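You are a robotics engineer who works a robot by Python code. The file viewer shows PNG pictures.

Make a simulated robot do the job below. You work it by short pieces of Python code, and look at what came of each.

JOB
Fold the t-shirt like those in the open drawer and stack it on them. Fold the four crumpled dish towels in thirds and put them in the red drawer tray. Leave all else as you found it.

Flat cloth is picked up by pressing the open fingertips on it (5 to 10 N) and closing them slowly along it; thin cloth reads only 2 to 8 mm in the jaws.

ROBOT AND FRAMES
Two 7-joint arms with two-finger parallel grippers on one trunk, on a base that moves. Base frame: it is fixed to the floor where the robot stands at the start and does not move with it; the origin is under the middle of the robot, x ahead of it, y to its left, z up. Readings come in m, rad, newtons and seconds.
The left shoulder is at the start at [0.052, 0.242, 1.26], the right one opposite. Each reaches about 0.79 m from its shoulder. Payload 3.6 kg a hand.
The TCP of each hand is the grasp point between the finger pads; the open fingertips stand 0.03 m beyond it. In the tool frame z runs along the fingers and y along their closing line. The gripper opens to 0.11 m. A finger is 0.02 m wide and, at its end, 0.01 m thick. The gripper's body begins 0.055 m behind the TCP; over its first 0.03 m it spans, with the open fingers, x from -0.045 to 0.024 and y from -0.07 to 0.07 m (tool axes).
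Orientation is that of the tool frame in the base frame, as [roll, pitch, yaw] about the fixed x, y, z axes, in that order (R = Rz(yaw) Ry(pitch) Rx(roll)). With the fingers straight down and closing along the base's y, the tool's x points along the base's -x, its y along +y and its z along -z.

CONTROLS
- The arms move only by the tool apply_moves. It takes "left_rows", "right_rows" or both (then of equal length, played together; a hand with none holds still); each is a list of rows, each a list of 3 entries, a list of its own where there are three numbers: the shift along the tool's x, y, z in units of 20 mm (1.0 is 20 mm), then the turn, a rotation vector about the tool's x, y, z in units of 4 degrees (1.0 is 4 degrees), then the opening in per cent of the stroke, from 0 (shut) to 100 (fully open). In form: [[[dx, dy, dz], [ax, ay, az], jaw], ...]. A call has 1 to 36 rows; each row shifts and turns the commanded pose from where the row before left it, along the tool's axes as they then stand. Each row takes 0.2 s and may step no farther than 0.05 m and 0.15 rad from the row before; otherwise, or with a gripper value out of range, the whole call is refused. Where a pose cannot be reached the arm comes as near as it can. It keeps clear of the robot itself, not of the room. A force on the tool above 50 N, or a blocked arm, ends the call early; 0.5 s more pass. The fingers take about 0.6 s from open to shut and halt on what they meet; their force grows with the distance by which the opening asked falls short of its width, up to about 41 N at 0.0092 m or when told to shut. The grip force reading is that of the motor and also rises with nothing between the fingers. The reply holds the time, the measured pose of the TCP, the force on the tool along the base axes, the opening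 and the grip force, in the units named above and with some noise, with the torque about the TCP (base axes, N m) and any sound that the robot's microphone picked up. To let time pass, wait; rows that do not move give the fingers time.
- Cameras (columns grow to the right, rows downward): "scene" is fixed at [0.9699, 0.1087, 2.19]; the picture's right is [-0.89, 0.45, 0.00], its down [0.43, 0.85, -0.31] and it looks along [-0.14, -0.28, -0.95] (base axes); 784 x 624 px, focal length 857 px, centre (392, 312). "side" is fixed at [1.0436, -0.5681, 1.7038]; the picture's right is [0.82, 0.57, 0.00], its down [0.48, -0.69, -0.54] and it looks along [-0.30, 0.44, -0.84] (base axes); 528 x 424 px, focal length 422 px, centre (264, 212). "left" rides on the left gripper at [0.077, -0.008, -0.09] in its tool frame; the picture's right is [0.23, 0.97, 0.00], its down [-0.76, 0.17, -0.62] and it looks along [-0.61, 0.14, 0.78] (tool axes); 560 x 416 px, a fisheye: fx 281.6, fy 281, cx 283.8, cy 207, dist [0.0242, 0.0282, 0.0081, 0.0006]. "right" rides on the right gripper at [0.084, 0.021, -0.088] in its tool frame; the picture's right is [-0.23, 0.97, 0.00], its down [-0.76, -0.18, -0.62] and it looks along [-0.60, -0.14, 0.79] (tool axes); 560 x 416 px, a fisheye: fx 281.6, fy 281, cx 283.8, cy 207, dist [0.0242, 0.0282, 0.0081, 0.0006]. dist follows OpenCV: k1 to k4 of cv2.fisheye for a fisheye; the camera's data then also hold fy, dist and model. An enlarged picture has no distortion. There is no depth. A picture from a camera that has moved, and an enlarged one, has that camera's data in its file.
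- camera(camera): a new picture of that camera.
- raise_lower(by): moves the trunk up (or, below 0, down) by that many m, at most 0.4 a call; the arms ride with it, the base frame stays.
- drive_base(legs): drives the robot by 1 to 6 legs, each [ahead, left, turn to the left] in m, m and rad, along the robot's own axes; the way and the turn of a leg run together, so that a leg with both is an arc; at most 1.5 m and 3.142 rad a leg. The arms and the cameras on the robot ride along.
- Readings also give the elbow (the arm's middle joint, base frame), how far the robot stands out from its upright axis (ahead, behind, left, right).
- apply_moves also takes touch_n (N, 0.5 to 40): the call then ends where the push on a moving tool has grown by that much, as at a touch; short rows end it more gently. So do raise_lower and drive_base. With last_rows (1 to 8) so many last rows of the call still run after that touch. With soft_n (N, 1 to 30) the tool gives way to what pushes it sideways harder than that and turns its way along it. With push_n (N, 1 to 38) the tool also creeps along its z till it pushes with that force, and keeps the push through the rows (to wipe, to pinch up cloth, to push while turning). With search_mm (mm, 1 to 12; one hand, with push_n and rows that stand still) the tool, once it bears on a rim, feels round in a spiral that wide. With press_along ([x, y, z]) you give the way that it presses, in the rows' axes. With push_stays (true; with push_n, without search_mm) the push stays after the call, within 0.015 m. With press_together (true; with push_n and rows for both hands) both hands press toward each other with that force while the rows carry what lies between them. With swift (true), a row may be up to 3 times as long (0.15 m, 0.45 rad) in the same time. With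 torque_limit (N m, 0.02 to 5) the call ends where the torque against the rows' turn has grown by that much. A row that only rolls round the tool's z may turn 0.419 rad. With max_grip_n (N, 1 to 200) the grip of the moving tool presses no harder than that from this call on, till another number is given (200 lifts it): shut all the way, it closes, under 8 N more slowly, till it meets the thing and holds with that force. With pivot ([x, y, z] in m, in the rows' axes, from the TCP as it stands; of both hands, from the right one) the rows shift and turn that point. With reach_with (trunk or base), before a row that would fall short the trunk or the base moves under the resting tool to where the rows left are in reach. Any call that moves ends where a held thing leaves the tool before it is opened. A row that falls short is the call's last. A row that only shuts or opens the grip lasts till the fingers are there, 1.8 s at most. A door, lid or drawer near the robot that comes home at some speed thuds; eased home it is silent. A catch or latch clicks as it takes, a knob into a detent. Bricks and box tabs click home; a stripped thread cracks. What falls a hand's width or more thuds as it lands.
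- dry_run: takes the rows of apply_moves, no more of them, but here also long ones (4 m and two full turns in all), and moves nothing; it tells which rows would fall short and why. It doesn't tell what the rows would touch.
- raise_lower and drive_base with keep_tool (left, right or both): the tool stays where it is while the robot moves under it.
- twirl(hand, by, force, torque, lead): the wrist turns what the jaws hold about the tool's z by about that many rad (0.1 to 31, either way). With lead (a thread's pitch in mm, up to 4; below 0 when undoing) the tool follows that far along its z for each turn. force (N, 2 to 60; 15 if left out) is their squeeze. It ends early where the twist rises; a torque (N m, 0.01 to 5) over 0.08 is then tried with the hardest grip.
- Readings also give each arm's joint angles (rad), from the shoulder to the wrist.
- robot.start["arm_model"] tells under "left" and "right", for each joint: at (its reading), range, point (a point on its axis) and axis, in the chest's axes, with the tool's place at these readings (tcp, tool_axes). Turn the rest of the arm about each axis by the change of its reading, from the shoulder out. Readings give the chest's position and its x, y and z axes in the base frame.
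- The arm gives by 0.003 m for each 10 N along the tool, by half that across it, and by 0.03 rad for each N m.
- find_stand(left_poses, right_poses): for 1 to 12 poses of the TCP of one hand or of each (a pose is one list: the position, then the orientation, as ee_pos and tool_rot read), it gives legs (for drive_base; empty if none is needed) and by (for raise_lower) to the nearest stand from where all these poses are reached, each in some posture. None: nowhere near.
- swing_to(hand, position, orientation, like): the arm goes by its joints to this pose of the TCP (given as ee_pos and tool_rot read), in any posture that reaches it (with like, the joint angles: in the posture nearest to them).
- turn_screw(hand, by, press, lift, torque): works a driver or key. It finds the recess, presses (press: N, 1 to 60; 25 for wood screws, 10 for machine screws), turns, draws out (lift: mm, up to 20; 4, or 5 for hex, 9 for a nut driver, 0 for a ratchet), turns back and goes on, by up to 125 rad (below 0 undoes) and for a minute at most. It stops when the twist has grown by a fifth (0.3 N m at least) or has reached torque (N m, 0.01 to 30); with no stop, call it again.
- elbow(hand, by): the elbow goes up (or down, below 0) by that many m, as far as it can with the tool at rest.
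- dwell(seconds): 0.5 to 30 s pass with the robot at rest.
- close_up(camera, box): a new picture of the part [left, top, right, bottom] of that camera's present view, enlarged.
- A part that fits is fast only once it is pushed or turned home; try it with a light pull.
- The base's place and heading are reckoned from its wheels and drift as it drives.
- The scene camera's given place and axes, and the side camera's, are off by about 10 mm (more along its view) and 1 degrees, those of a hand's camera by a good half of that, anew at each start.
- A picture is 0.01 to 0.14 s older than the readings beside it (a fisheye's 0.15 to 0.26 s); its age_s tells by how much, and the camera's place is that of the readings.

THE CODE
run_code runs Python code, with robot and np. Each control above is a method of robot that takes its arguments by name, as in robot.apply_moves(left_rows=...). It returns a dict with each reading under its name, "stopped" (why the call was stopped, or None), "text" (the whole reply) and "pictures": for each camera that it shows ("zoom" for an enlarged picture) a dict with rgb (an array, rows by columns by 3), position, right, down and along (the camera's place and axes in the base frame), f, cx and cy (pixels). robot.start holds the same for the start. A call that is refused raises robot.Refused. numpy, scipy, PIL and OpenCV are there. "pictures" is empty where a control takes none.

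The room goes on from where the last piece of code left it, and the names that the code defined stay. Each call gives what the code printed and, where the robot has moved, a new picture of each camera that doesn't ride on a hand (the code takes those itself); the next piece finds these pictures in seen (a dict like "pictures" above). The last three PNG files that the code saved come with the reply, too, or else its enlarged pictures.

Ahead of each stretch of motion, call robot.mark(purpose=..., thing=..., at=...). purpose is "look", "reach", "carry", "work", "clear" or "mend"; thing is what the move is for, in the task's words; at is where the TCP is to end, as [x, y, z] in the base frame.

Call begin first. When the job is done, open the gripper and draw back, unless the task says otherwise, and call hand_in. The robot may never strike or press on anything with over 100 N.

Request:
begin()

```text
The code runs in /workdir/runs/start0.
time_s: 0.0
left_ee_pos: [0.5383, 0.1909, 1.0569]
left_tool_rot: [3.138, 0.0, -3.137]
left_contact_force: [0.0, 0.0, 0.0]
left_torque: [0.0, 0.0, 0.0]
left_opening: 0.11
left_grip_force: 0.1
left_joint angles: [1.337, 0.524, -1.096, 1.447, 2.094, -2.314, 1.669]
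left_elbow: [0.325, 0.375, 1.1829]
right_ee_pos: [0.4575, -0.2411, 1.0594]
right_tool_rot: [3.139, -0.007, -3.138]
right_contact_force: [0.0, 0.0, 0.0]
right_torque: [0.0, 0.0, 0.0]
right_opening: 0.11
right_grip_force: 0.1
right_joint angles: [1.77, 0.874, -1.745, 1.857, -2.068, 1.765, -2.717]
right_elbow: [0.273, -0.4631, 1.2791]
trunk travel left (down, up): [-0.375, 0.388]
robot x, y, heading: [-0.0009, 0.0016, -0.003]
stands out: [0.59, 0.27, 0.45, 0.53]
chest position: [0.0325, 0.0001, 1.2615]
chest axes: [[0.996, 0.0, -0.0892], [0.0, 1.0, 0.0], [0.0892, 0.0, 0.996]]
at 0 s; pictures: scene, side
```

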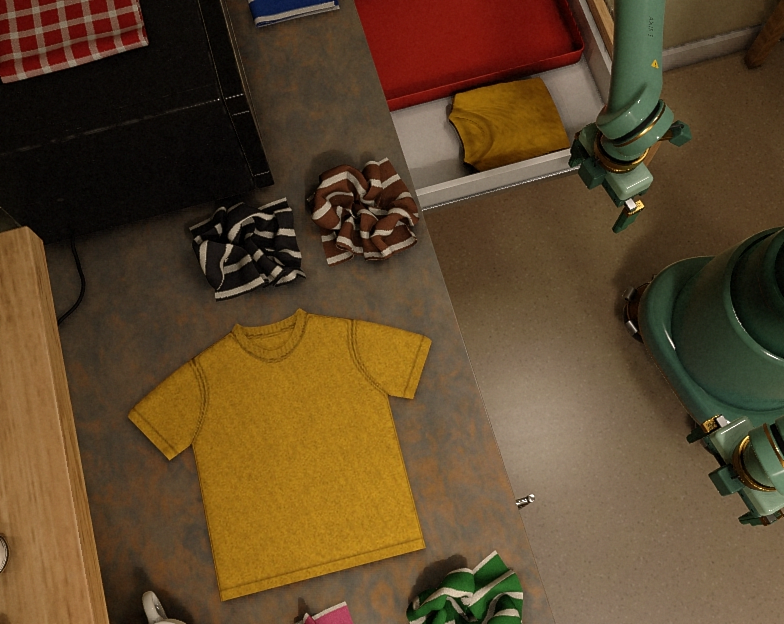

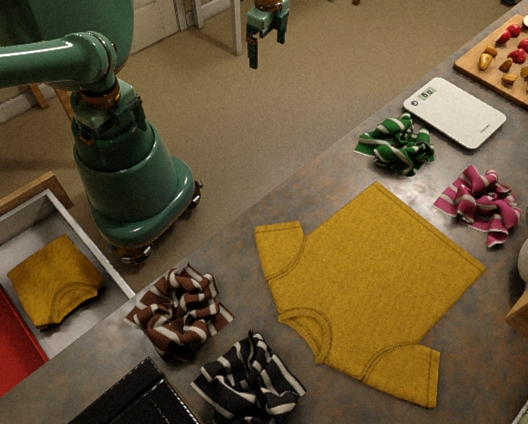

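```python
from PIL import Image
import cv2, os, json
print(robot.start.keys())
print(robot.start['text'] if 'text' in robot.start else '')
for c,p in robot.start['pictures'].items():
    print(c,{k:v for k,v in p.items() if k!='rgb'})
print(robot.start['arm_model'])
def save(p,name,scale=1):
    im=Image.fromarray(p['rgb'] if isinstance(p,dict) else p)
    if scale!=1: im=im.resize((int(im.width*scale),int(im.height*scale)),Image.LANCZOS)
    im.save(name)
rl=robot.camera(camera='left'); rr=robot.camera(camera='right')
save(rl['pictures']['left'],'l.png',1.5); save(rr['pictures']['right'],'r.png',1.5)
print({k:v for k,v in rl['pictures']['left'].items() if k!='rgb'})
z=robot.close_up(camera='scene',box=[360,0,640,223])
save(z['pictures']['zoom'],'z.png')
print({k:v for k,v in z['pictures']['zoom'].items() if k!='rgb'})
```

```text
dict_keys(['stopped', 'text', 'time_s', 'left_ee_pos', 'left_tool_rot', 'left_contact_force', 'left_torque', 'left_opening', 'left_grip_force', 'left_joint angles', 'left_elbow', 'right_ee_pos', 'right_tool_rot', 'right_contact_force', 'right_torque', 'right_opening', 'right_grip_force', 'right_joint angles', 'right_elbow', 'trunk travel left (down, up)', 'robot x, y, heading', 'stands out', 'chest position', 'chest axes', 'pictures', 'arm_model'])
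time_s: 0.0
left_ee_pos: [0.5383, 0.1909, 1.0569]
left_tool_rot: [3.138, 0.0, -3.137]
left_contact_force: [0.0, 0.0, 0.0]
left_torque: [0.0, 0.0, 0.0]
left_opening: 0.11
left_grip_force: 0.1
left_joint angles: [1.337, 0.524, -1.096, 1.447, 2.094, -2.314, 1.669]
left_elbow: [0.325, 0.375, 1.1829]
right_ee_pos: [0.4575, -0.2411, 1.0594]
right_tool_rot: [3.139, -0.007, -3.138]
right_contact_force: [0.0, 0.0, 0.0]
right_torque: [0.0, 0.0, 0.0]
right_opening: 0.11
right_grip_force: 0.1
right_joint angles: [1.77, 0.874, -1.745, 1.857, -2.068, 1.765, -2.717]
right_elbow: [0.273, -0.4631, 1.2791]
trunk travel left (down, up): [-0.375, 0.388]
robot x, y, heading: [-0.0009, 0.0016, -0.003]
stands out: [0.59, 0.27, 0.45, 0.53]
chest position: [0.0325, 0.0001, 1.2615]
chest axes: [[0.996, 0.0, -0.0892], [0.0, 1.0, 0.0], [0.0892, 0.0, 0.996]]
scene {'position': array([0.9699, 0.1087, 2.19  ]), 'right': array([-0.8908,  0.4543,  0.    ]), 'down': array([ 0.432 ,  0.8472, -0.3093]), 'along': array([-0.1405, -0.2755, -0.951 ]), 'f': 857.2, 'cx': 392.0, 'cy': 312.0, 'age_s': 0.045}
right {'position': array([ 0.3753, -0.221 ,  1.1484]), 'right': array([0.2234, 0.9747, 0.0058]), 'down': array([ 0.7696, -0.1801,  0.6126]), 'along': array([ 0.5982, -0.1323, -0.7904]), 'f': 281.6, 'cx': 283.8, 'cy': 207.0, 'fy': 281.0, 'dist': array([0.0242, 0.0282, 0.0081, 0.0006]), 'model': 'fisheye', 'age_s': 0.193}
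left {'position': array([0.4613, 0.1821, 1.1459]), 'right': array([-0.2322,  0.9726,  0.0092]), 'down': array([0.7619, 0.176 , 0.6233]), 'along': array([ 0.6047,  0.1517, -0.782 ]), 'f': 281.6, 'cx': 283.8, 'cy': 207.0, 'fy': 281.0, 'dist': array([0.0242, 0.0282, 0.0081, 0.0006]), 'model': 'fisheye', 'age_s': 0.181}
side {'position': array([ 1.0436, -0.5681,  1.7038]), 'right': array([0.8228, 0.5684, 0.    ]), 'down': array([ 0.4797, -0.6945, -0.5363]), 'along': array([-0.3048,  0.4412, -0.844 ]), 'f': 422.5, 'cx': 264.0, 'cy': 212.0, 'age_s': 0.101}
{'left': {'at': [1.3371, 0.52395, -1.09676, 1.44688, 2.09405, -2.31466, 1.66819], 'range': [[-1.15192, 2.96706], [-0.40143, 2.56563], [-2.56563, 2.56563], [0.03491, 2.51327], [-2.86234, 2.86234], [-2.86234, 2.86234], [-3.00197, 3.00197]], 'point': [[0.0193, 0.1737, 0.0002], [0.0193, 0.2418, 0.0002], [0.0981, 0.2886, -0.0185], [0.2978, 0.3754, -0.0523], [0.3791, 0.3279, -0.0304], [0.5042, 0.1903, 0.0311], [0.5091, 0.1905, -0.0237]], 'axis': [[0.0, -1.0, 0.0], [0.2311, 0.0, 0.9729], [-0.8424, -0.5003, 0.2001], [0.0166, -0.3953, -0.9184], [-0.6386, 0.7026, -0.3139], [-0.9037, 0.0786, 0.421], [-0.0898, -0.0032, 0.996]], 'slides': [False, False, False, False, False, False, False], 'tcp': [0.5212, 0.1909, -0.1581], 'tool_axes': [[-0.996, -0.0047, -0.0898], [-0.005, 1.0, 0.0027], [0.0898, 0.0032, -0.996]]}, 'right': {'at': [1.76976, 0.87406, -1.7455, 1.8579, -2.06839, 1.76523, -2.71695], 'range': [[-1.15192, 2.96706], [-0.40143, 2.56563], [-2.56563, 2.56563], [0.03491, 2.51327], [-2.86234, 2.86234], [-2.86234, 2.86234], [-3.00197, 3.00197]], 'point': [[0.0193, -0.1736, 0.0002], [0.0193, -0.2417, 0.0002], [0.0782, -0.3134, 0.0121], [0.2381, -0.4625, 0.0393], [0.3142, -0.4029, 0.0375], [0.4248, -0.2417, 0.0266], [0.4294, -0.2415, -0.0282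]], 'axis': [[0.0, -1.0, 0.0], [0.1982, 0.0, -0.9802], [0.629, -0.767, 0.1272], [-0.0645, 0.1115, 0.9917], [0.5649, 0.8232, -0.0559], [-0.3167, 0.7892, -0.5262], [0.0835, 0.0029, -0.9965]], 'slides': [False, False, False, False, False, False, False], 'tcp': [0.4407, -0.2411, -0.1627], 'tool_axes': [[-0.9965, -0.0036, -0.0836], [-0.0038, 1.0, 0.0026], [0.0835, 0.0029, -0.9965]]}}
{'position': array([0.4613, 0.1821, 1.1459]), 'right': array([-0.2322,  0.9726,  0.0092]), 'down': array([0.7619, 0.176 , 0.6233]), 'along': array([ 0.6047,  0.1517, -0.782 ]), 'f': 281.6, 'cx': 283.8, 'cy': 207.0, 'fy': 281.0, 'dist': array([0.0242, 0.0282, 0.0081, 0.0006]), 'model': 'fisheye', 'age_s': 0.181}
{'position': array([0.9699, 0.1087, 2.19  ]), 'right': array([-0.8908,  0.4543,  0.    ]), 'down': array([ 0.432 ,  0.8472, -0.3093]), 'along': array([-0.1405, -0.2755, -0.951 ]), 'f': 2398.7, 'cx': 89.8, 'cy': 873.0, 'age_s': 0.045}
at 0 s; pictures: l.png, r.png, z.png
```

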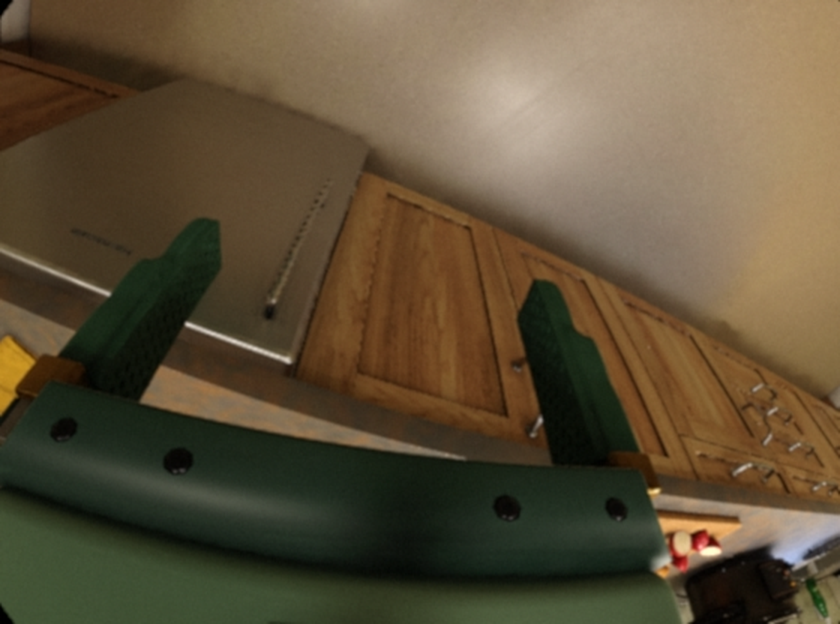

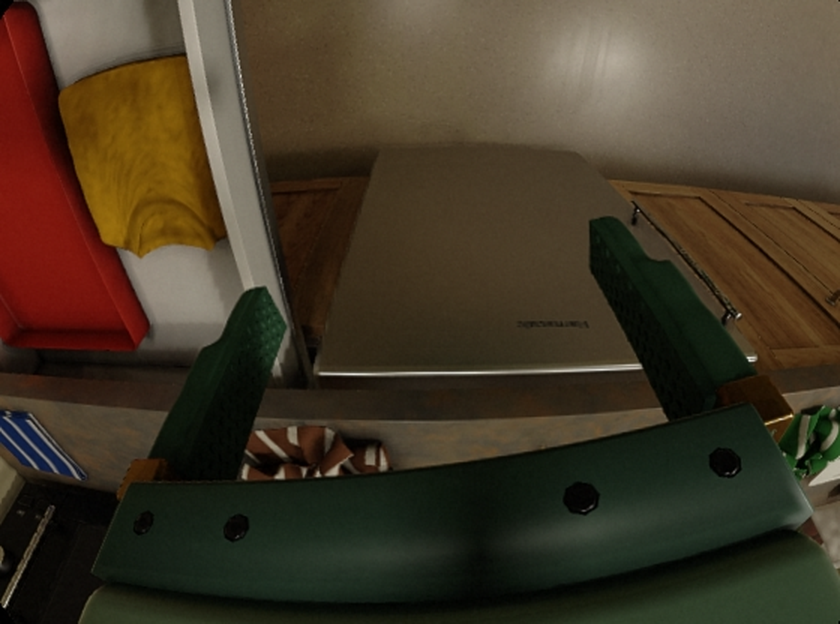

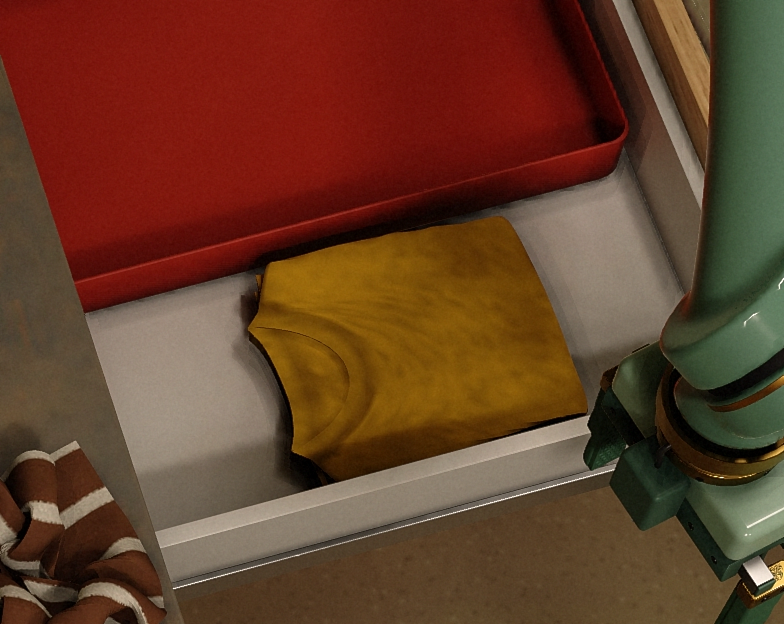

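```python
S0=robot.start['pictures']
def zoom(cam,box,name=None):
    z=robot.close_up(camera=cam,box=box)['pictures']['zoom']
    if name: save(z,name)
    return z
zA=zoom('side',[0,210,140,350],'a.png')
zB=zoom('scene',[435,65,585,185],'b.png')
zC=zoom('scene',[100,280,500,620],'c.png')
print(zA['rgb'].shape,zB['rgb'].shape,zC['rgb'].shape)
```

```text
(424, 528, 3) (624, 784, 3) (624, 784, 3)
at 0 s; pictures: a.png, b.png, c.png
```

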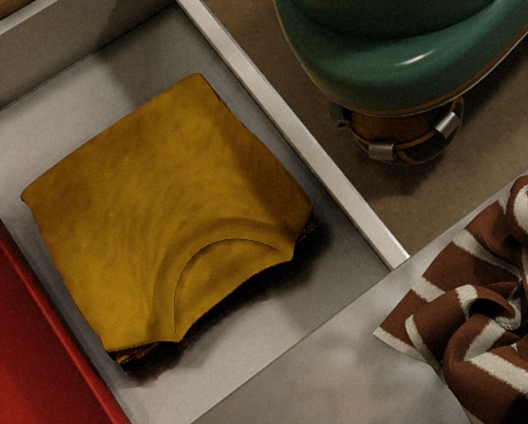

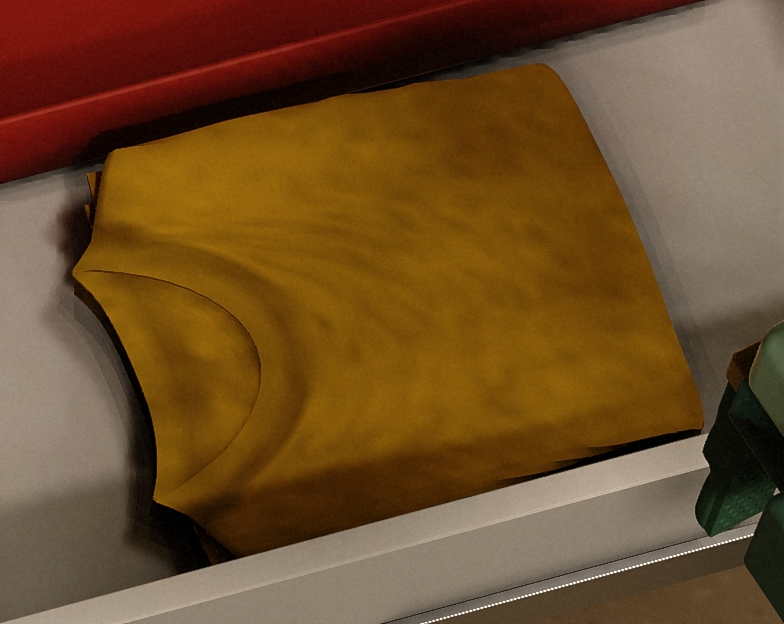

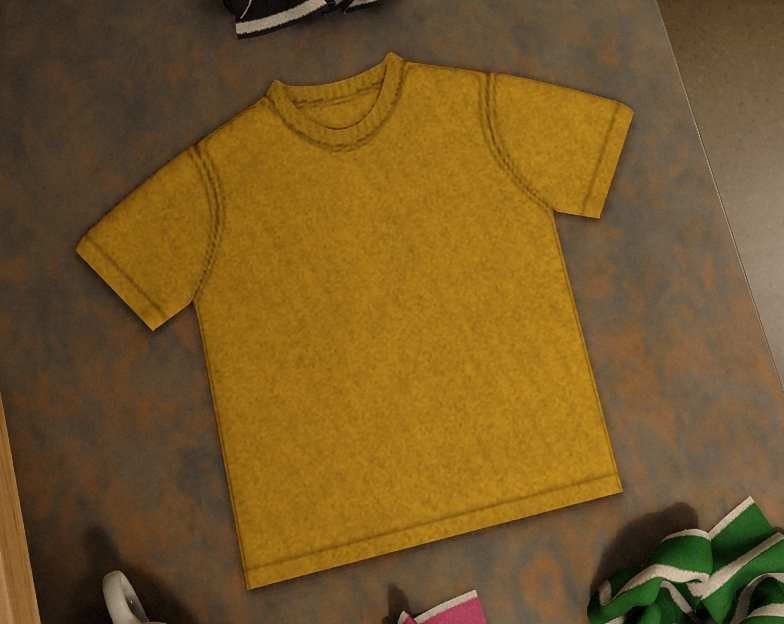

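```python
from scipy.spatial.transform import Rotation as Rot
def ray(p,u,v):
    x=(u-p['cx'])/p['f']; y=(v-p['cy'])/p.get('fy',p['f'])
    if p.get('model')=='fisheye':
        td=np.hypot(x,y); k=p['dist']; t=td
        for _ in range(20):
            t=td/(1+k[0]*t**2+k[1]*t**4+k[2]*t**6+k[3]*t**8)
        s=np.sin(t)/max(td,1e-9); d=x*s*p['right']+y*s*p['down']+np.cos(t)*p['along']
    else: d=x*p['right']+y*p['down']+p['along']
    return d/np.linalg.norm(d)
def proj(p,P):
    P=np.asarray(P,float); d=P-p['position']
    x=d@p['right']; y=d@p['down']; z=d@p['along']
    if p.get('model')=='fisheye':
        r=np.hypot(x,y); t=np.arctan2(r,z); k=p['dist']
        td=t*(1+k[0]*t**2+k[1]*t**4+k[2]*t**6+k[3]*t**8); s=td/np.maximum(r,1e-9)
        return np.stack([p['cx']+p['f']*x*s,p['cy']+p['fy']*y*s],-1)
    return np.stack([p['cx']+p['f']*x/z,p['cy']+p['f']*y/z],-1)
def onz(p,u,v,z):
    d=ray(p,u,v); return p['position']+d*(z-p['position'][2])/d[2]
def tri(*obs):
    A=np.zeros((3,3));b=np.zeros(3);L=[]
    for p,u,v in obs:
        d=ray(p,u,v);M=np.eye(3)-np.outer(d,d);A+=M;b+=M@p['position'];L.append((M,p['position']))
    X=np.linalg.solve(A,b); return X,[round(float(np.linalg.norm(M@(X-o))),4) for M,o in L]
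np.set_printoptions(precision=4,suppress=True,linewidth=150)
sc,sd=S0['scene'],S0['side']
pairs={'hemN':((425,548),(376,181)),'hemF':((221,601),(487,268)),'slN_top':((431,339),(255,227)),'slN_bot':((414,399),(299,221)),'slF_top':((128,415),(436,408)),'slF_bot':((169,461),(440,351)),'colN':((302,309),(277,320)),'colF':((236,323),(318,364))}
for k,(a,b) in pairs.items(): print(k,tri((sc,*a),(sd,*b)))
for k,(a,b) in {'st1':((550,64),(21,196)),'st2':((704,428),(198,72)),'c1':((73,272),(178,342)),'c2':((154,499),(292,260)),'sh':((110,150),(106,351))}.items(): print(k,tri((zB,*a),(zA,*b)))
zD=zoom('side',[235,160,505,424],'a.png')
```

```text
hemN (array([0.9103, 0.0789, 0.8929]), [0.0104, 0.0104])
hemF (array([1.2053, 0.0089, 0.8894]), [0.0099, 0.0099])
slN_top (array([ 0.7532, -0.1944,  0.9043]), [0.0074, 0.0074])
slN_bot (array([ 0.8215, -0.1232,  0.8984]), [0.0088, 0.0088])
slF_top (array([ 1.2237, -0.3061,  0.8867]), [0.0087, 0.0087])
slF_bot (array([ 1.1922, -0.2104,  0.8912]), [0.0072, 0.0072])
colN (array([ 0.9087, -0.3361,  0.8916]), [0.0051, 0.0051])
colF (array([ 1.0146, -0.3623,  0.8929]), [0.0079, 0.0079])
st1 (array([ 0.3094, -0.579 ,  0.7904]), [0.007, 0.007])
st2 (array([ 0.3367, -0.4261,  0.7914]), [0.0077, 0.0077])
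c1 (array([ 0.5002, -0.586 ,  0.7869]), [0.0045, 0.0045])
c2 (array([ 0.5178, -0.4946,  0.7826]), [0.006, 0.006])
sh (array([ 0.4674, -0.6198,  0.7946]), [0.0044, 0.0044])
at 0 s; pictures: a.png
```

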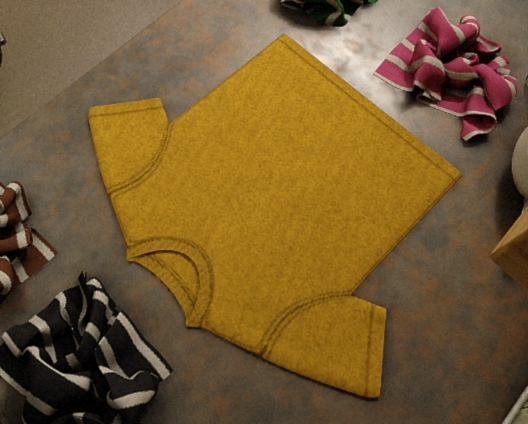

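```python
def ortho(p,z,xr,yr,res=0.0015,grid=0.1):
    # picture: up=+x, left=+y
    xs=np.arange(xr[1],xr[0],-res); ys=np.arange(yr[1],yr[0],-res)
    X,Y=np.meshgrid(xs,ys,indexing='ij'); P=np.stack([X,Y,np.full_like(X,z)],-1)
    uv=proj(p,P).astype(np.float32)
    im=cv2.remap(np.ascontiguousarray(p['rgb']),uv[...,0]-0.0,uv[...,1]-0.0,cv2.INTER_CUBIC)
    im=np.ascontiguousarray(im)
    if grid:
        ov=im.copy()
        for x in np.arange(np.ceil(xr[0]/grid)*grid,xr[1],grid):
            r=int(round((xr[1]-x)/res)); cv2.line(ov,(0,r),(im.shape[1],r),(0,255,255),1); cv2.putText(im,'%.2f'%x,(2,r-2),0,0.4,(255,255,255),1);cv2.putText(ov,'%.2f'%x,(2,r-2),0,0.4,(255,255,255),1)
        for y in np.arange(np.ceil(yr[0]/grid)*grid,yr[1],grid):
            c=int(round((yr[1]-y)/res)); cv2.line(ov,(c,0),(c,im.shape[0]),(0,255,255),1); cv2.putText(im,'%.2f'%y,(c+2,12),0,0.4,(255,255,255),1); cv2.putText(ov,'%.2f'%y,(c+2,12),0,0.4,(255,255,255),1)
        im=cv2.addWeighted(im,0.72,ov,0.28,0)
    return im
save(ortho(sc,0.89,(0.1,1.5),(-1.1,0.5),0.0016),'a.png')
save(ortho(sd,0.89,(0.1,1.7),(-1.0,0.9),0.002),'b.png')
```

```text
at 0 s; pictures: a.png, b.png
```

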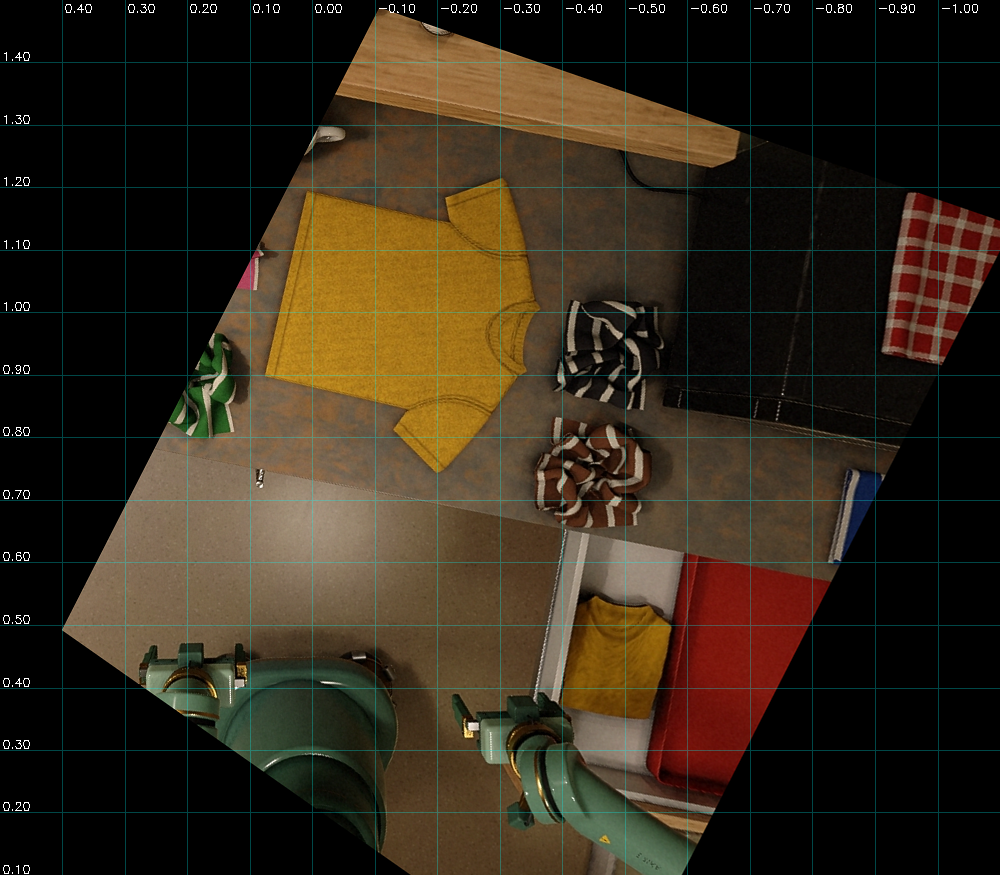

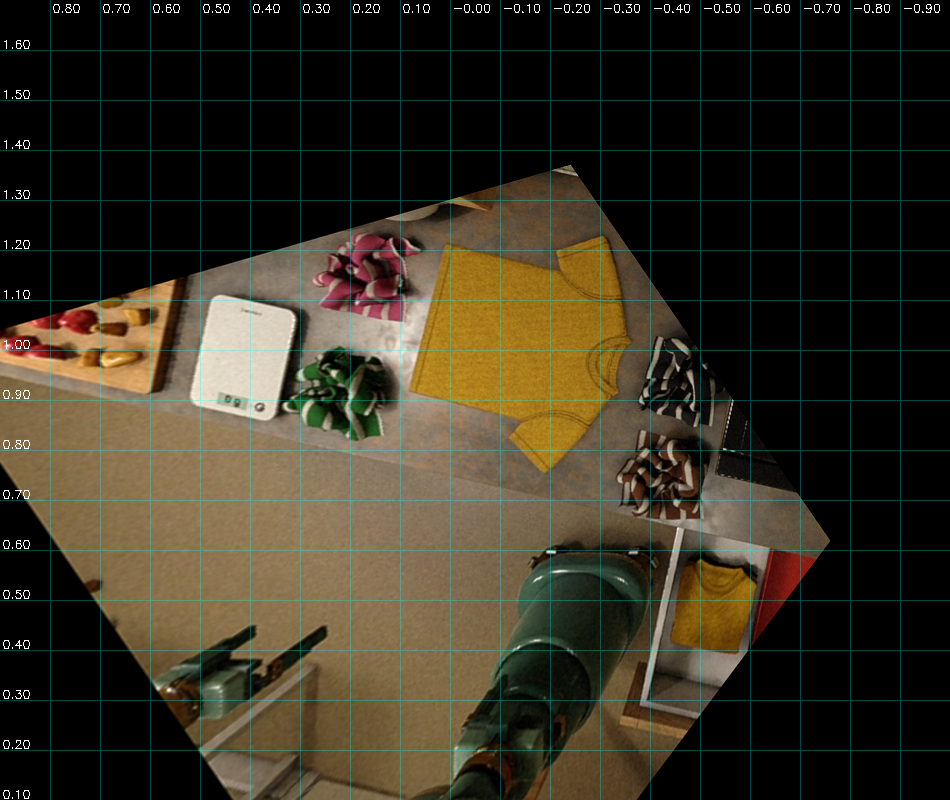

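```python
e1=onz(sc,423,210,0.89); e2=onz(sc,551,623,0.89); e0=onz(sc,355,0,0.89)
print(e0,e1,e2, np.arctan2(*(e2-e0)[:2]))
f1=onz(sd,0,400,0.89); f2=onz(sd,128,301,0.89); f3=onz(sd,500,19,0.89)
print(f1,f2,f3,np.arctan2(*(f3-f2)[:2]))
TH=-0.19
U=np.array([np.cos(TH),np.sin(TH),0]);V=np.array([-np.sin(TH),np.cos(TH),0]);Z=np.array([0,0,1.])
RC=np.stack([U,V,Z],1)
def W(u,v=None,z=None):
    if v is None: return np.asarray(u,float)@RC.T
    return RC@np.array([u,v,z],float)
def C(P): return np.asarray(P,float)@RC
for n,P in dict(e0=e0,e1=e1,e2=e2,f2=f2,f3=f3).items(): print(n,C(P))
print('baseboard',C(onz(sc,665,70,0)),C(onz(sc,750,48,0)),'leg',C(onz(sc,757,66,0)))
print('base front',C(onz(sc,625,312,0.05)),C(onz(sd,135,262,0.02)),C(onz(sd,200,195,0.02)))
zE=zoom('side',[0,0,290,300],'a.png')
zF=zoom('scene',[540,0,784,200],'b.png')
zG=zoom('side',[400,170,528,424],'c.png')
```

```text
[ 0.5679 -0.827   0.89  ] [ 0.6512 -0.4031  0.89  ] [0.7877 0.2507 0.89  ] 0.20123890409147643
[ 0.5885 -0.7357  0.89  ] [ 0.6451 -0.4729  0.89  ] [0.9562 0.8936 0.89  ] 0.2238394572471299
e0 [ 0.7138 -0.7049  0.89  ]
e1 [ 0.7156 -0.2728  0.89  ]
e2 [0.7262 0.395  0.89  ]
f2 [ 0.7228 -0.3426  0.89  ]
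f3 [0.7702 1.0581 0.89  ]
baseboard [-0.2509 -0.8929  0.    ] [-0.5229 -0.8934  0.    ] leg [-0.5178 -0.83    0.    ]
base front [ 0.151  -0.2086  0.05  ] [ 0.1574 -0.1978  0.02  ] [0.0818 0.2358 0.02  ]
at 0 s; pictures: a.png, b.png, c.png
```

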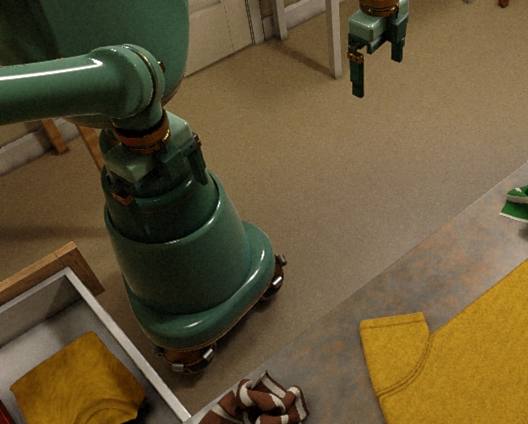

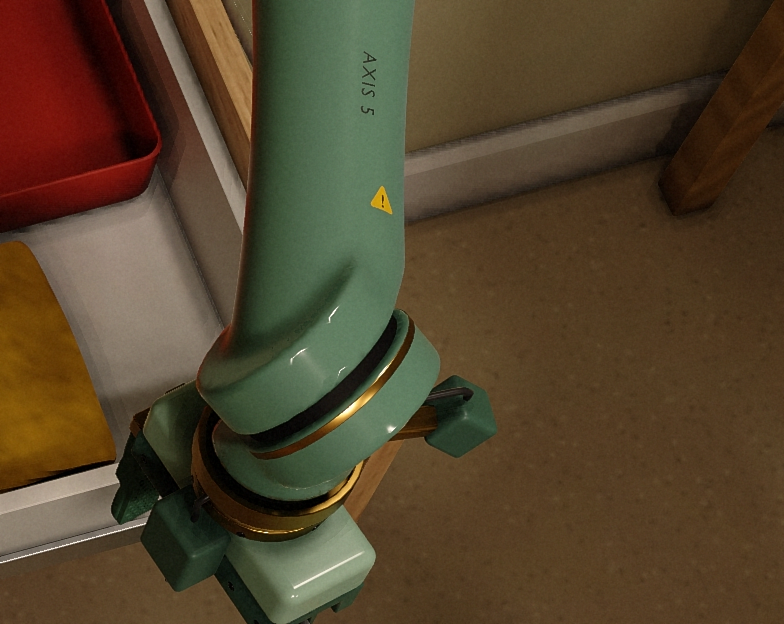

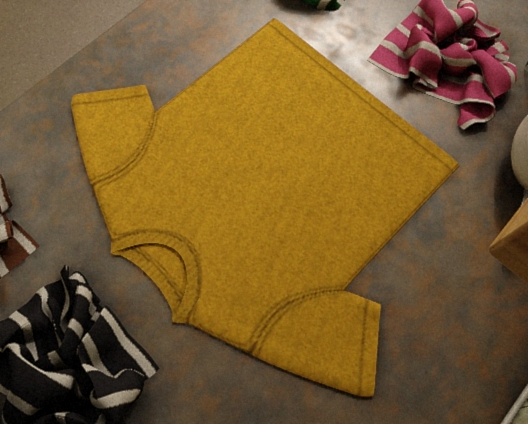

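```python
z1=zoom('scene',[0,190,130,294],'a.png')
z2=zoom('side',[440,270,528,341],'b.png')
z3=zoom('scene',[560,110,720,240]); z4=zoom('scene',[660,400,784,530]); z5=zoom('side',[220,0,320,80]); z6=zoom('side',[60,90,180,186])
def tile(ims,cols=2,h=None):
    ims=[i['rgb'] if isinstance(i,dict) else i for i in ims]
    H=max(i.shape[0] for i in ims);Wd=max(i.shape[1] for i in ims);rows=(len(ims)+cols-1)//cols
    o=np.zeros((H*rows,Wd*cols,3),np.uint8)
    for k,i in enumerate(ims): o[(k//cols)*H:(k//cols)*H+i.shape[0],(k%cols)*Wd:(k%cols)*Wd+i.shape[1]]=i
    return o
def bright(a,g=0.65):
    a=a['rgb'] if isinstance(a,dict) else a
    return (255*(a/255.)**g).astype(np.uint8)
def markpts(p,pts,g=0.7):
    im=np.ascontiguousarray(bright(p,g))
    for P in pts:
        q=proj(p,P); cv2.drawMarker(im,(int(round(q[0])),int(round(q[1]))),(255,0,255),cv2.MARKER_CROSS,10,1)
    return im
def Rm(rpy): return Rot.from_euler('xyz',rpy).as_matrix()
def tips(r,h):
    R=Rm(r[h+'_tool_rot']);p=np.array(r[h+'_ee_pos']);o=r[h+'_opening']
    return [p+R@np.array([0,s*(o/2+0.005),0.03]) for s in(-1,1)]
T0=tips(robot.start,'left')+tips(robot.start,'right')
save(tile([markpts(z,T0) for z in (z3,z4,z5,z6)]),'c.png')
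```

```text
at 0 s; pictures: a.png, b.png, c.png
```

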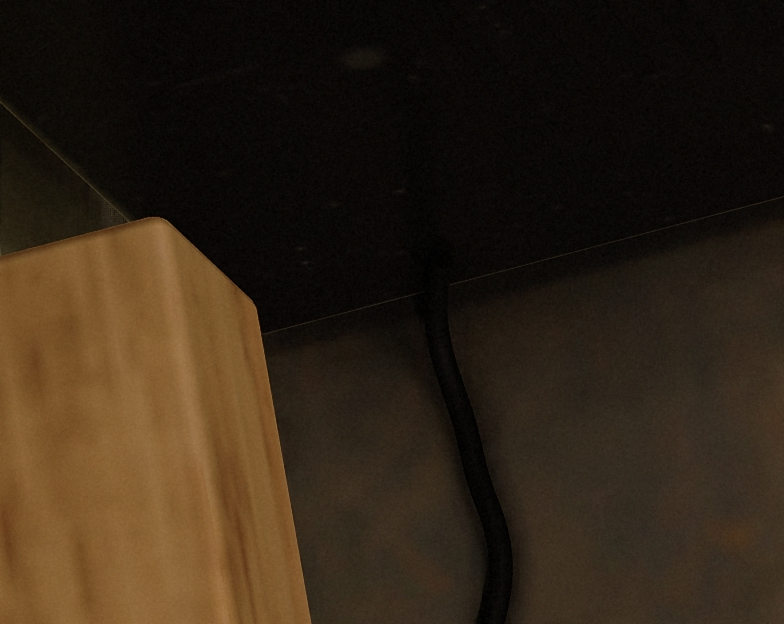

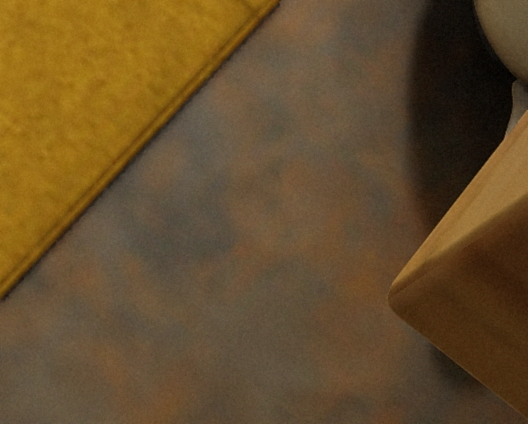

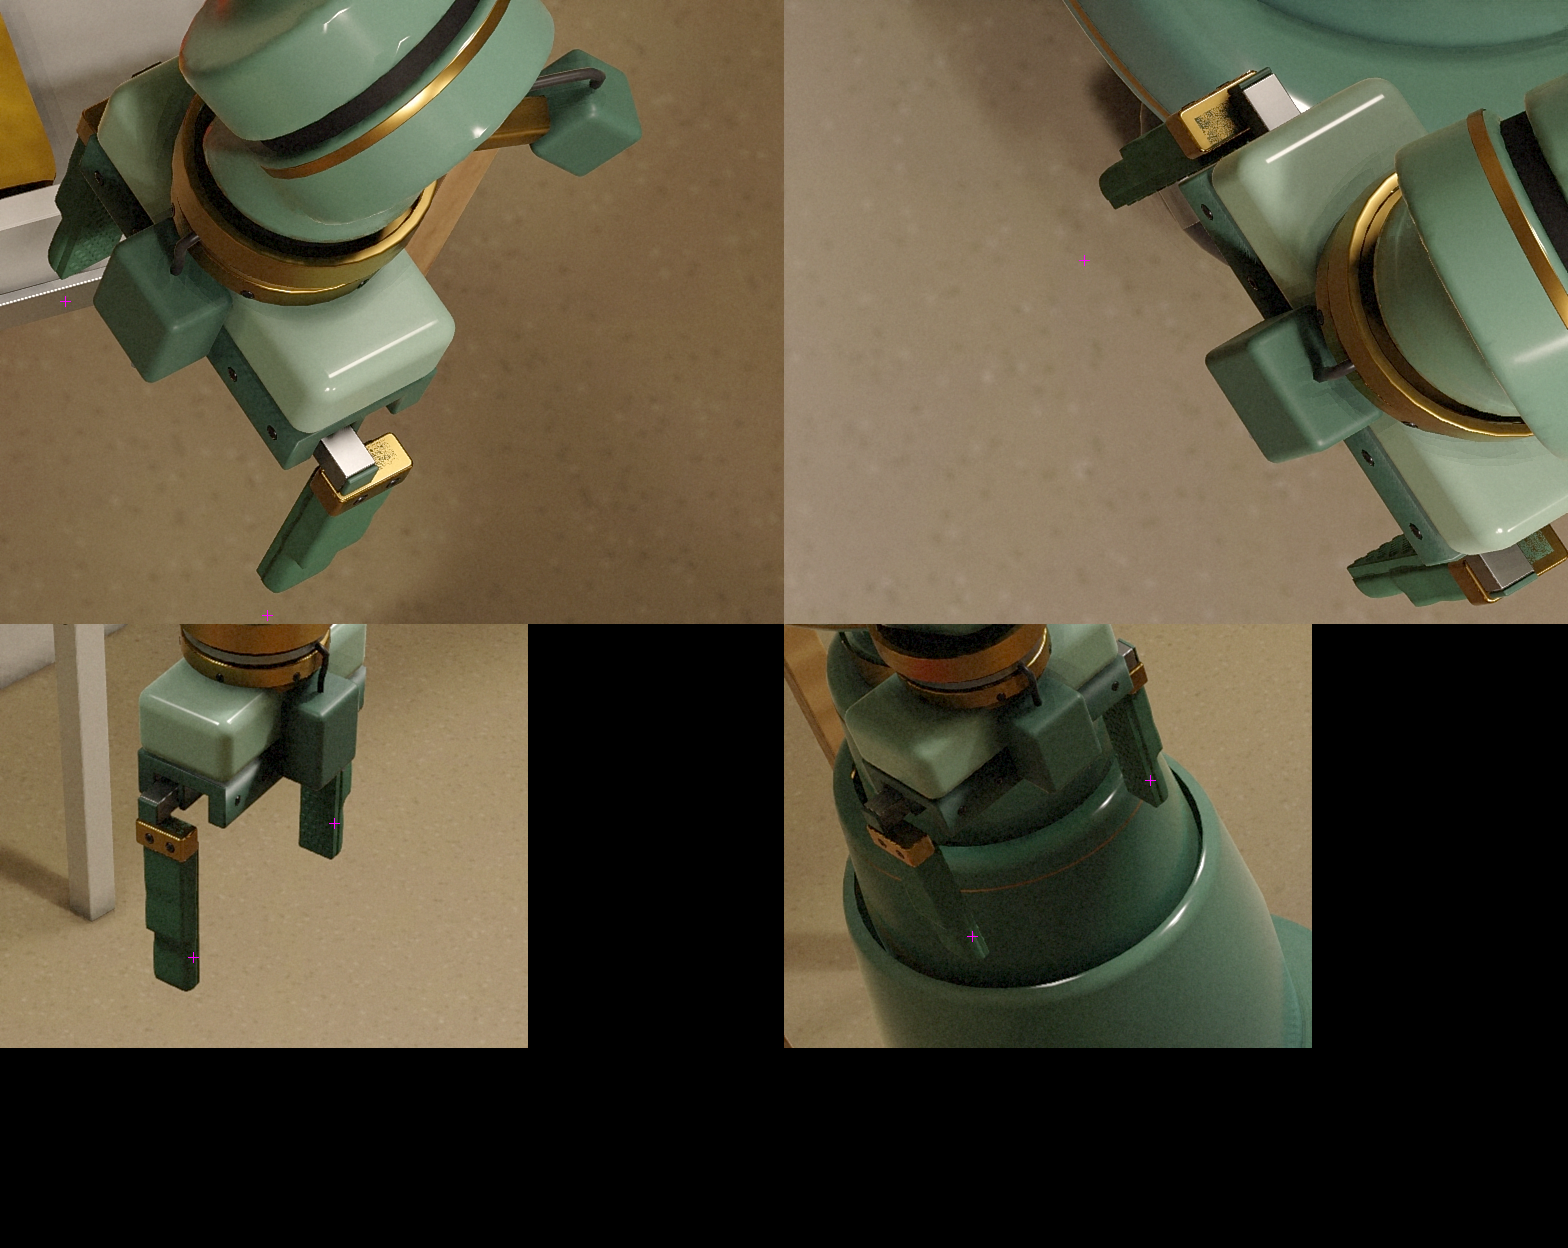

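```python
from scipy.optimize import least_squares
CAL={'scene':np.zeros(6),'side':np.zeros(6)}
def which(p):
    if p.get('model')=='fisheye': return None
    for c in CAL:
        if np.linalg.norm(p['position']-S0[c]['position'])<1e-3: return c
    return None
def fix(p,cal=None):
    if p.get('fixed'): return p
    c=which(p)
    if c is None: return p
    k=(cal or CAL)[c]; q=dict(p); R=Rot.from_rotvec(k[3:]).as_matrix()
    q['position']=p['position']+k[:3]
    for a in('right','down','along'): q[a]=R@p[a]
    q['fixed']=True
    return q
known=[(z3,(62,268),T0[2]),(z3,(273,582),T0[3]),(z4,(327,194),T0[0]),(z4,(571,577),T0[1]),(z5,(178,360),T0[0]),(z5,(321,227),T0[1]),(z6,(194,333),T0[2]),(z6,(371,176),T0[3])]
names=['hemN','hemF','slNt','slNb','apN','slFt','slFb','apF','colN','colF']
a_=[(622,491),(248,590),(633,108),(599,219),(556,211),(76,248),(154,330),(193,302),(392,52),(276,80)]
b_=[(284,34),(462,176),(88,108),(161,98),(171,122),(379,399),(386,307),(354,292),(128,259),(190,328)]
planar=[[(zC,a),(zD,b)] for a,b in zip(a_,b_)]
free=[[(z1,(256,303)),(z2,(388,300))],[(zB,(73,272)),(zA,(178,342))],[(zB,(154,499)),(zA,(292,260))],[(zB,(550,64)),(zA,(21,196))],[(zB,(704,428)),(zA,(198,72))]]
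def angres(p,uv,P,cal):
    q=fix(p,cal); return (proj(q,P)-np.array(uv))/q['f']
def bundle():
    X0=[tri(*[(p,*uv) for p,uv in o])[0] for o in planar+free]
    x0=np.r_[np.zeros(12),0.89,np.ravel(X0)]
    def res(x):
        cal={'scene':x[:6],'side':x[6:12]};r=[]
        for c in cal:
            t=cal[c][:3];al=S0[c]['along'];r+=[(t-al*(t@al))/0.008,[t@al/0.015],cal[c][3:]/0.014]
        X=x[13:].reshape(-1,3)
        for p,uv,P in known: r.append(angres(p,uv,P,cal)/0.003)
        for i,o in enumerate(planar+free):
            for p,uv in o: r.append(angres(p,uv,X[i],cal)/(0.0008 if i<len(planar) else 0.002))
            if i<len(planar): r.append([(X[i,2]-x[12])/0.001])
        return np.concatenate([np.ravel(a) for a in r])
    s=least_squares(res,x0); return s
s=bundle(); CAL={'scene':s.x[:6],'side':s.x[6:12]}; print(CAL,s.x[12],2*s.cost,len(s.fun))
X=s.x[13:].reshape(-1,3)
ZT=s.x[12]
e0=onz(fix(sc),355,0,ZT);e2=onz(fix(sc),551,623,ZT);f3=onz(fix(sd),500,19,ZT);f1=onz(fix(sd),0,400,ZT)
print(np.arctan2(*(e2-e0)[:2]),np.arctan2(*(f3-f1)[:2]))
TH=-np.arctan2(*(e2-e0)[:2])
U=np.array([np.cos(TH),np.sin(TH),0]);V=np.array([-np.sin(TH),np.cos(TH),0]);RC=np.stack([U,V,Z],1)
print('edge',C(e0),C(e2),C(f1),C(f3))
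for n,P in zip(names+['shelf','c1','c2','st1','st2'],X): print(n,C(P))
```

```text
{'scene': array([-0.0009,  0.0041,  0.0189, -0.0016, -0.0192, -0.0224]), 'side': array([-0.0039, -0.0068,  0.0113,  0.0107, -0.0046, -0.0029])} 0.9126661478432155 47.03370339242231 100
0.22326353103919572 0.21920090116573143
edge [ 0.739  -0.6617  0.9127] [0.739  0.4301 0.9127] [ 0.7431 -0.5794  0.9127] [0.7363 1.0929 0.9127]
hemN [0.8822 0.2828 0.9123]
hemF [1.1857 0.275  0.9115]
slNt [ 0.7829 -0.0177  0.9133]
slNb [0.8386 0.0676 0.9132]
apN [0.8733 0.051  0.9126]
slFt [ 1.2679 -0.0293  0.9121]
slFb [1.2162 0.058  0.9133]
apF [1.1805 0.0445 0.9136]
colN [ 0.9715 -0.1233  0.9127]
colF [ 1.0766 -0.1266  0.9121]
shelf [ 1.1941 -0.1083  1.3807]
c1 [ 0.62   -0.4534  0.7931]
c2 [ 0.6185 -0.3597  0.79  ]
st1 [ 0.4291 -0.4877  0.7894]
st2 [ 0.4244 -0.3312  0.7933]
at 0 s; pictures: none, as the robot has not moved
```

```python
def omap(p,z,ur,vr,res=0.001,grid=0.05,g=0.8,pts=None,alpha=0.22):
    p=fix(p)
    us=np.arange(ur[1],ur[0],-res); vs=np.arange(vr[1],vr[0],-res)
    A,B=np.meshgrid(us,vs,indexing='ij'); P=W(np.stack([A,B,np.full_like(A,z)],-1))
    uv=(proj(p,P)-0.5*0).astype(np.float32)
    im=np.ascontiguousarray(cv2.remap(np.ascontiguousarray(bright(p,g)),uv[...,0],uv[...,1],cv2.INTER_CUBIC))
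    if grid:
        ov=im.copy();tx=[]
        for x in np.arange(np.ceil(ur[0]/grid)*grid,ur[1],grid):
            r=int(round((ur[1]-x)/res)); cv2.line(ov,(0,r),(im.shape[1],r),(0,255,255),1); tx.append(('%.2f'%x,(2,r-2)))
        for y in np.arange(np.ceil(vr[0]/grid)*grid,vr[1],grid):
            c=int(round((vr[1]-y)/res)); cv2.line(ov,(c,0),(c,im.shape[0]),(0,255,255),1); tx.append(('%.2f'%y,(c+2,12)))
        im=cv2.addWeighted(im,1-alpha,ov,alpha,0)
        for t,o in tx: cv2.putText(im,t,o,0,0.38,(255,255,255),1)
    for q in (pts if pts is not None else []):
        cv2.drawMarker(im,(int(round((vr[1]-q[1])/res)),int(round((ur[1]-q[0])/res))),(255,0,255),cv2.MARKER_CROSS,12,1)
    return im
save(omap(sc,ZT,(0.65,1.42),(-0.75,0.55),0.0011),'a.png')
save(omap(sd,ZT,(0.65,1.42),(-0.55,0.75),0.0011),'b.png')
zH=zoom('scene',[340,0,640,239]); zI=zoom('side',[0,165,240,358+66])
save(tile([bright(zH),bright(zI)]),'c.png')
def ori(yaw=0,pitch=0,roll=0):
    # yaw: about z from the counter-square start pose; pitch>0: fingers point toward +u ; roll>0: fingers point toward +v  (both in counter axes)
    R0=np.array([[-1,0,0],[0,1,0],[0,0,-1.]])
    return RC@Rot.from_rotvec([np.radians(roll),-np.radians(pitch),0]).as_matrix()@Rot.from_euler('z',np.radians(yaw)).as_matrix()@R0
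def pose6(p,R): return [float(a) for a in W(p)]+[float(a) for a in Rot.from_matrix(R).as_euler('xyz')]
r=robot.find_stand(left_poses=[pose6([1.17,0.27,0.94],ori()),pose6([0.8,0.27,0.94],ori()),pose6([0.85,0.27,1.36],ori())],right_poses=[pose6([1.24,-0.02,0.94],ori(0,20)),pose6([0.78,-0.02,0.94],ori()),pose6([0.8,-0.02,1.45],ori(0,40))])
print(r['text'])
```

```text
legs: None
by: None
at 0 s; pictures: scene, side, a.png, b.png, c.png
```

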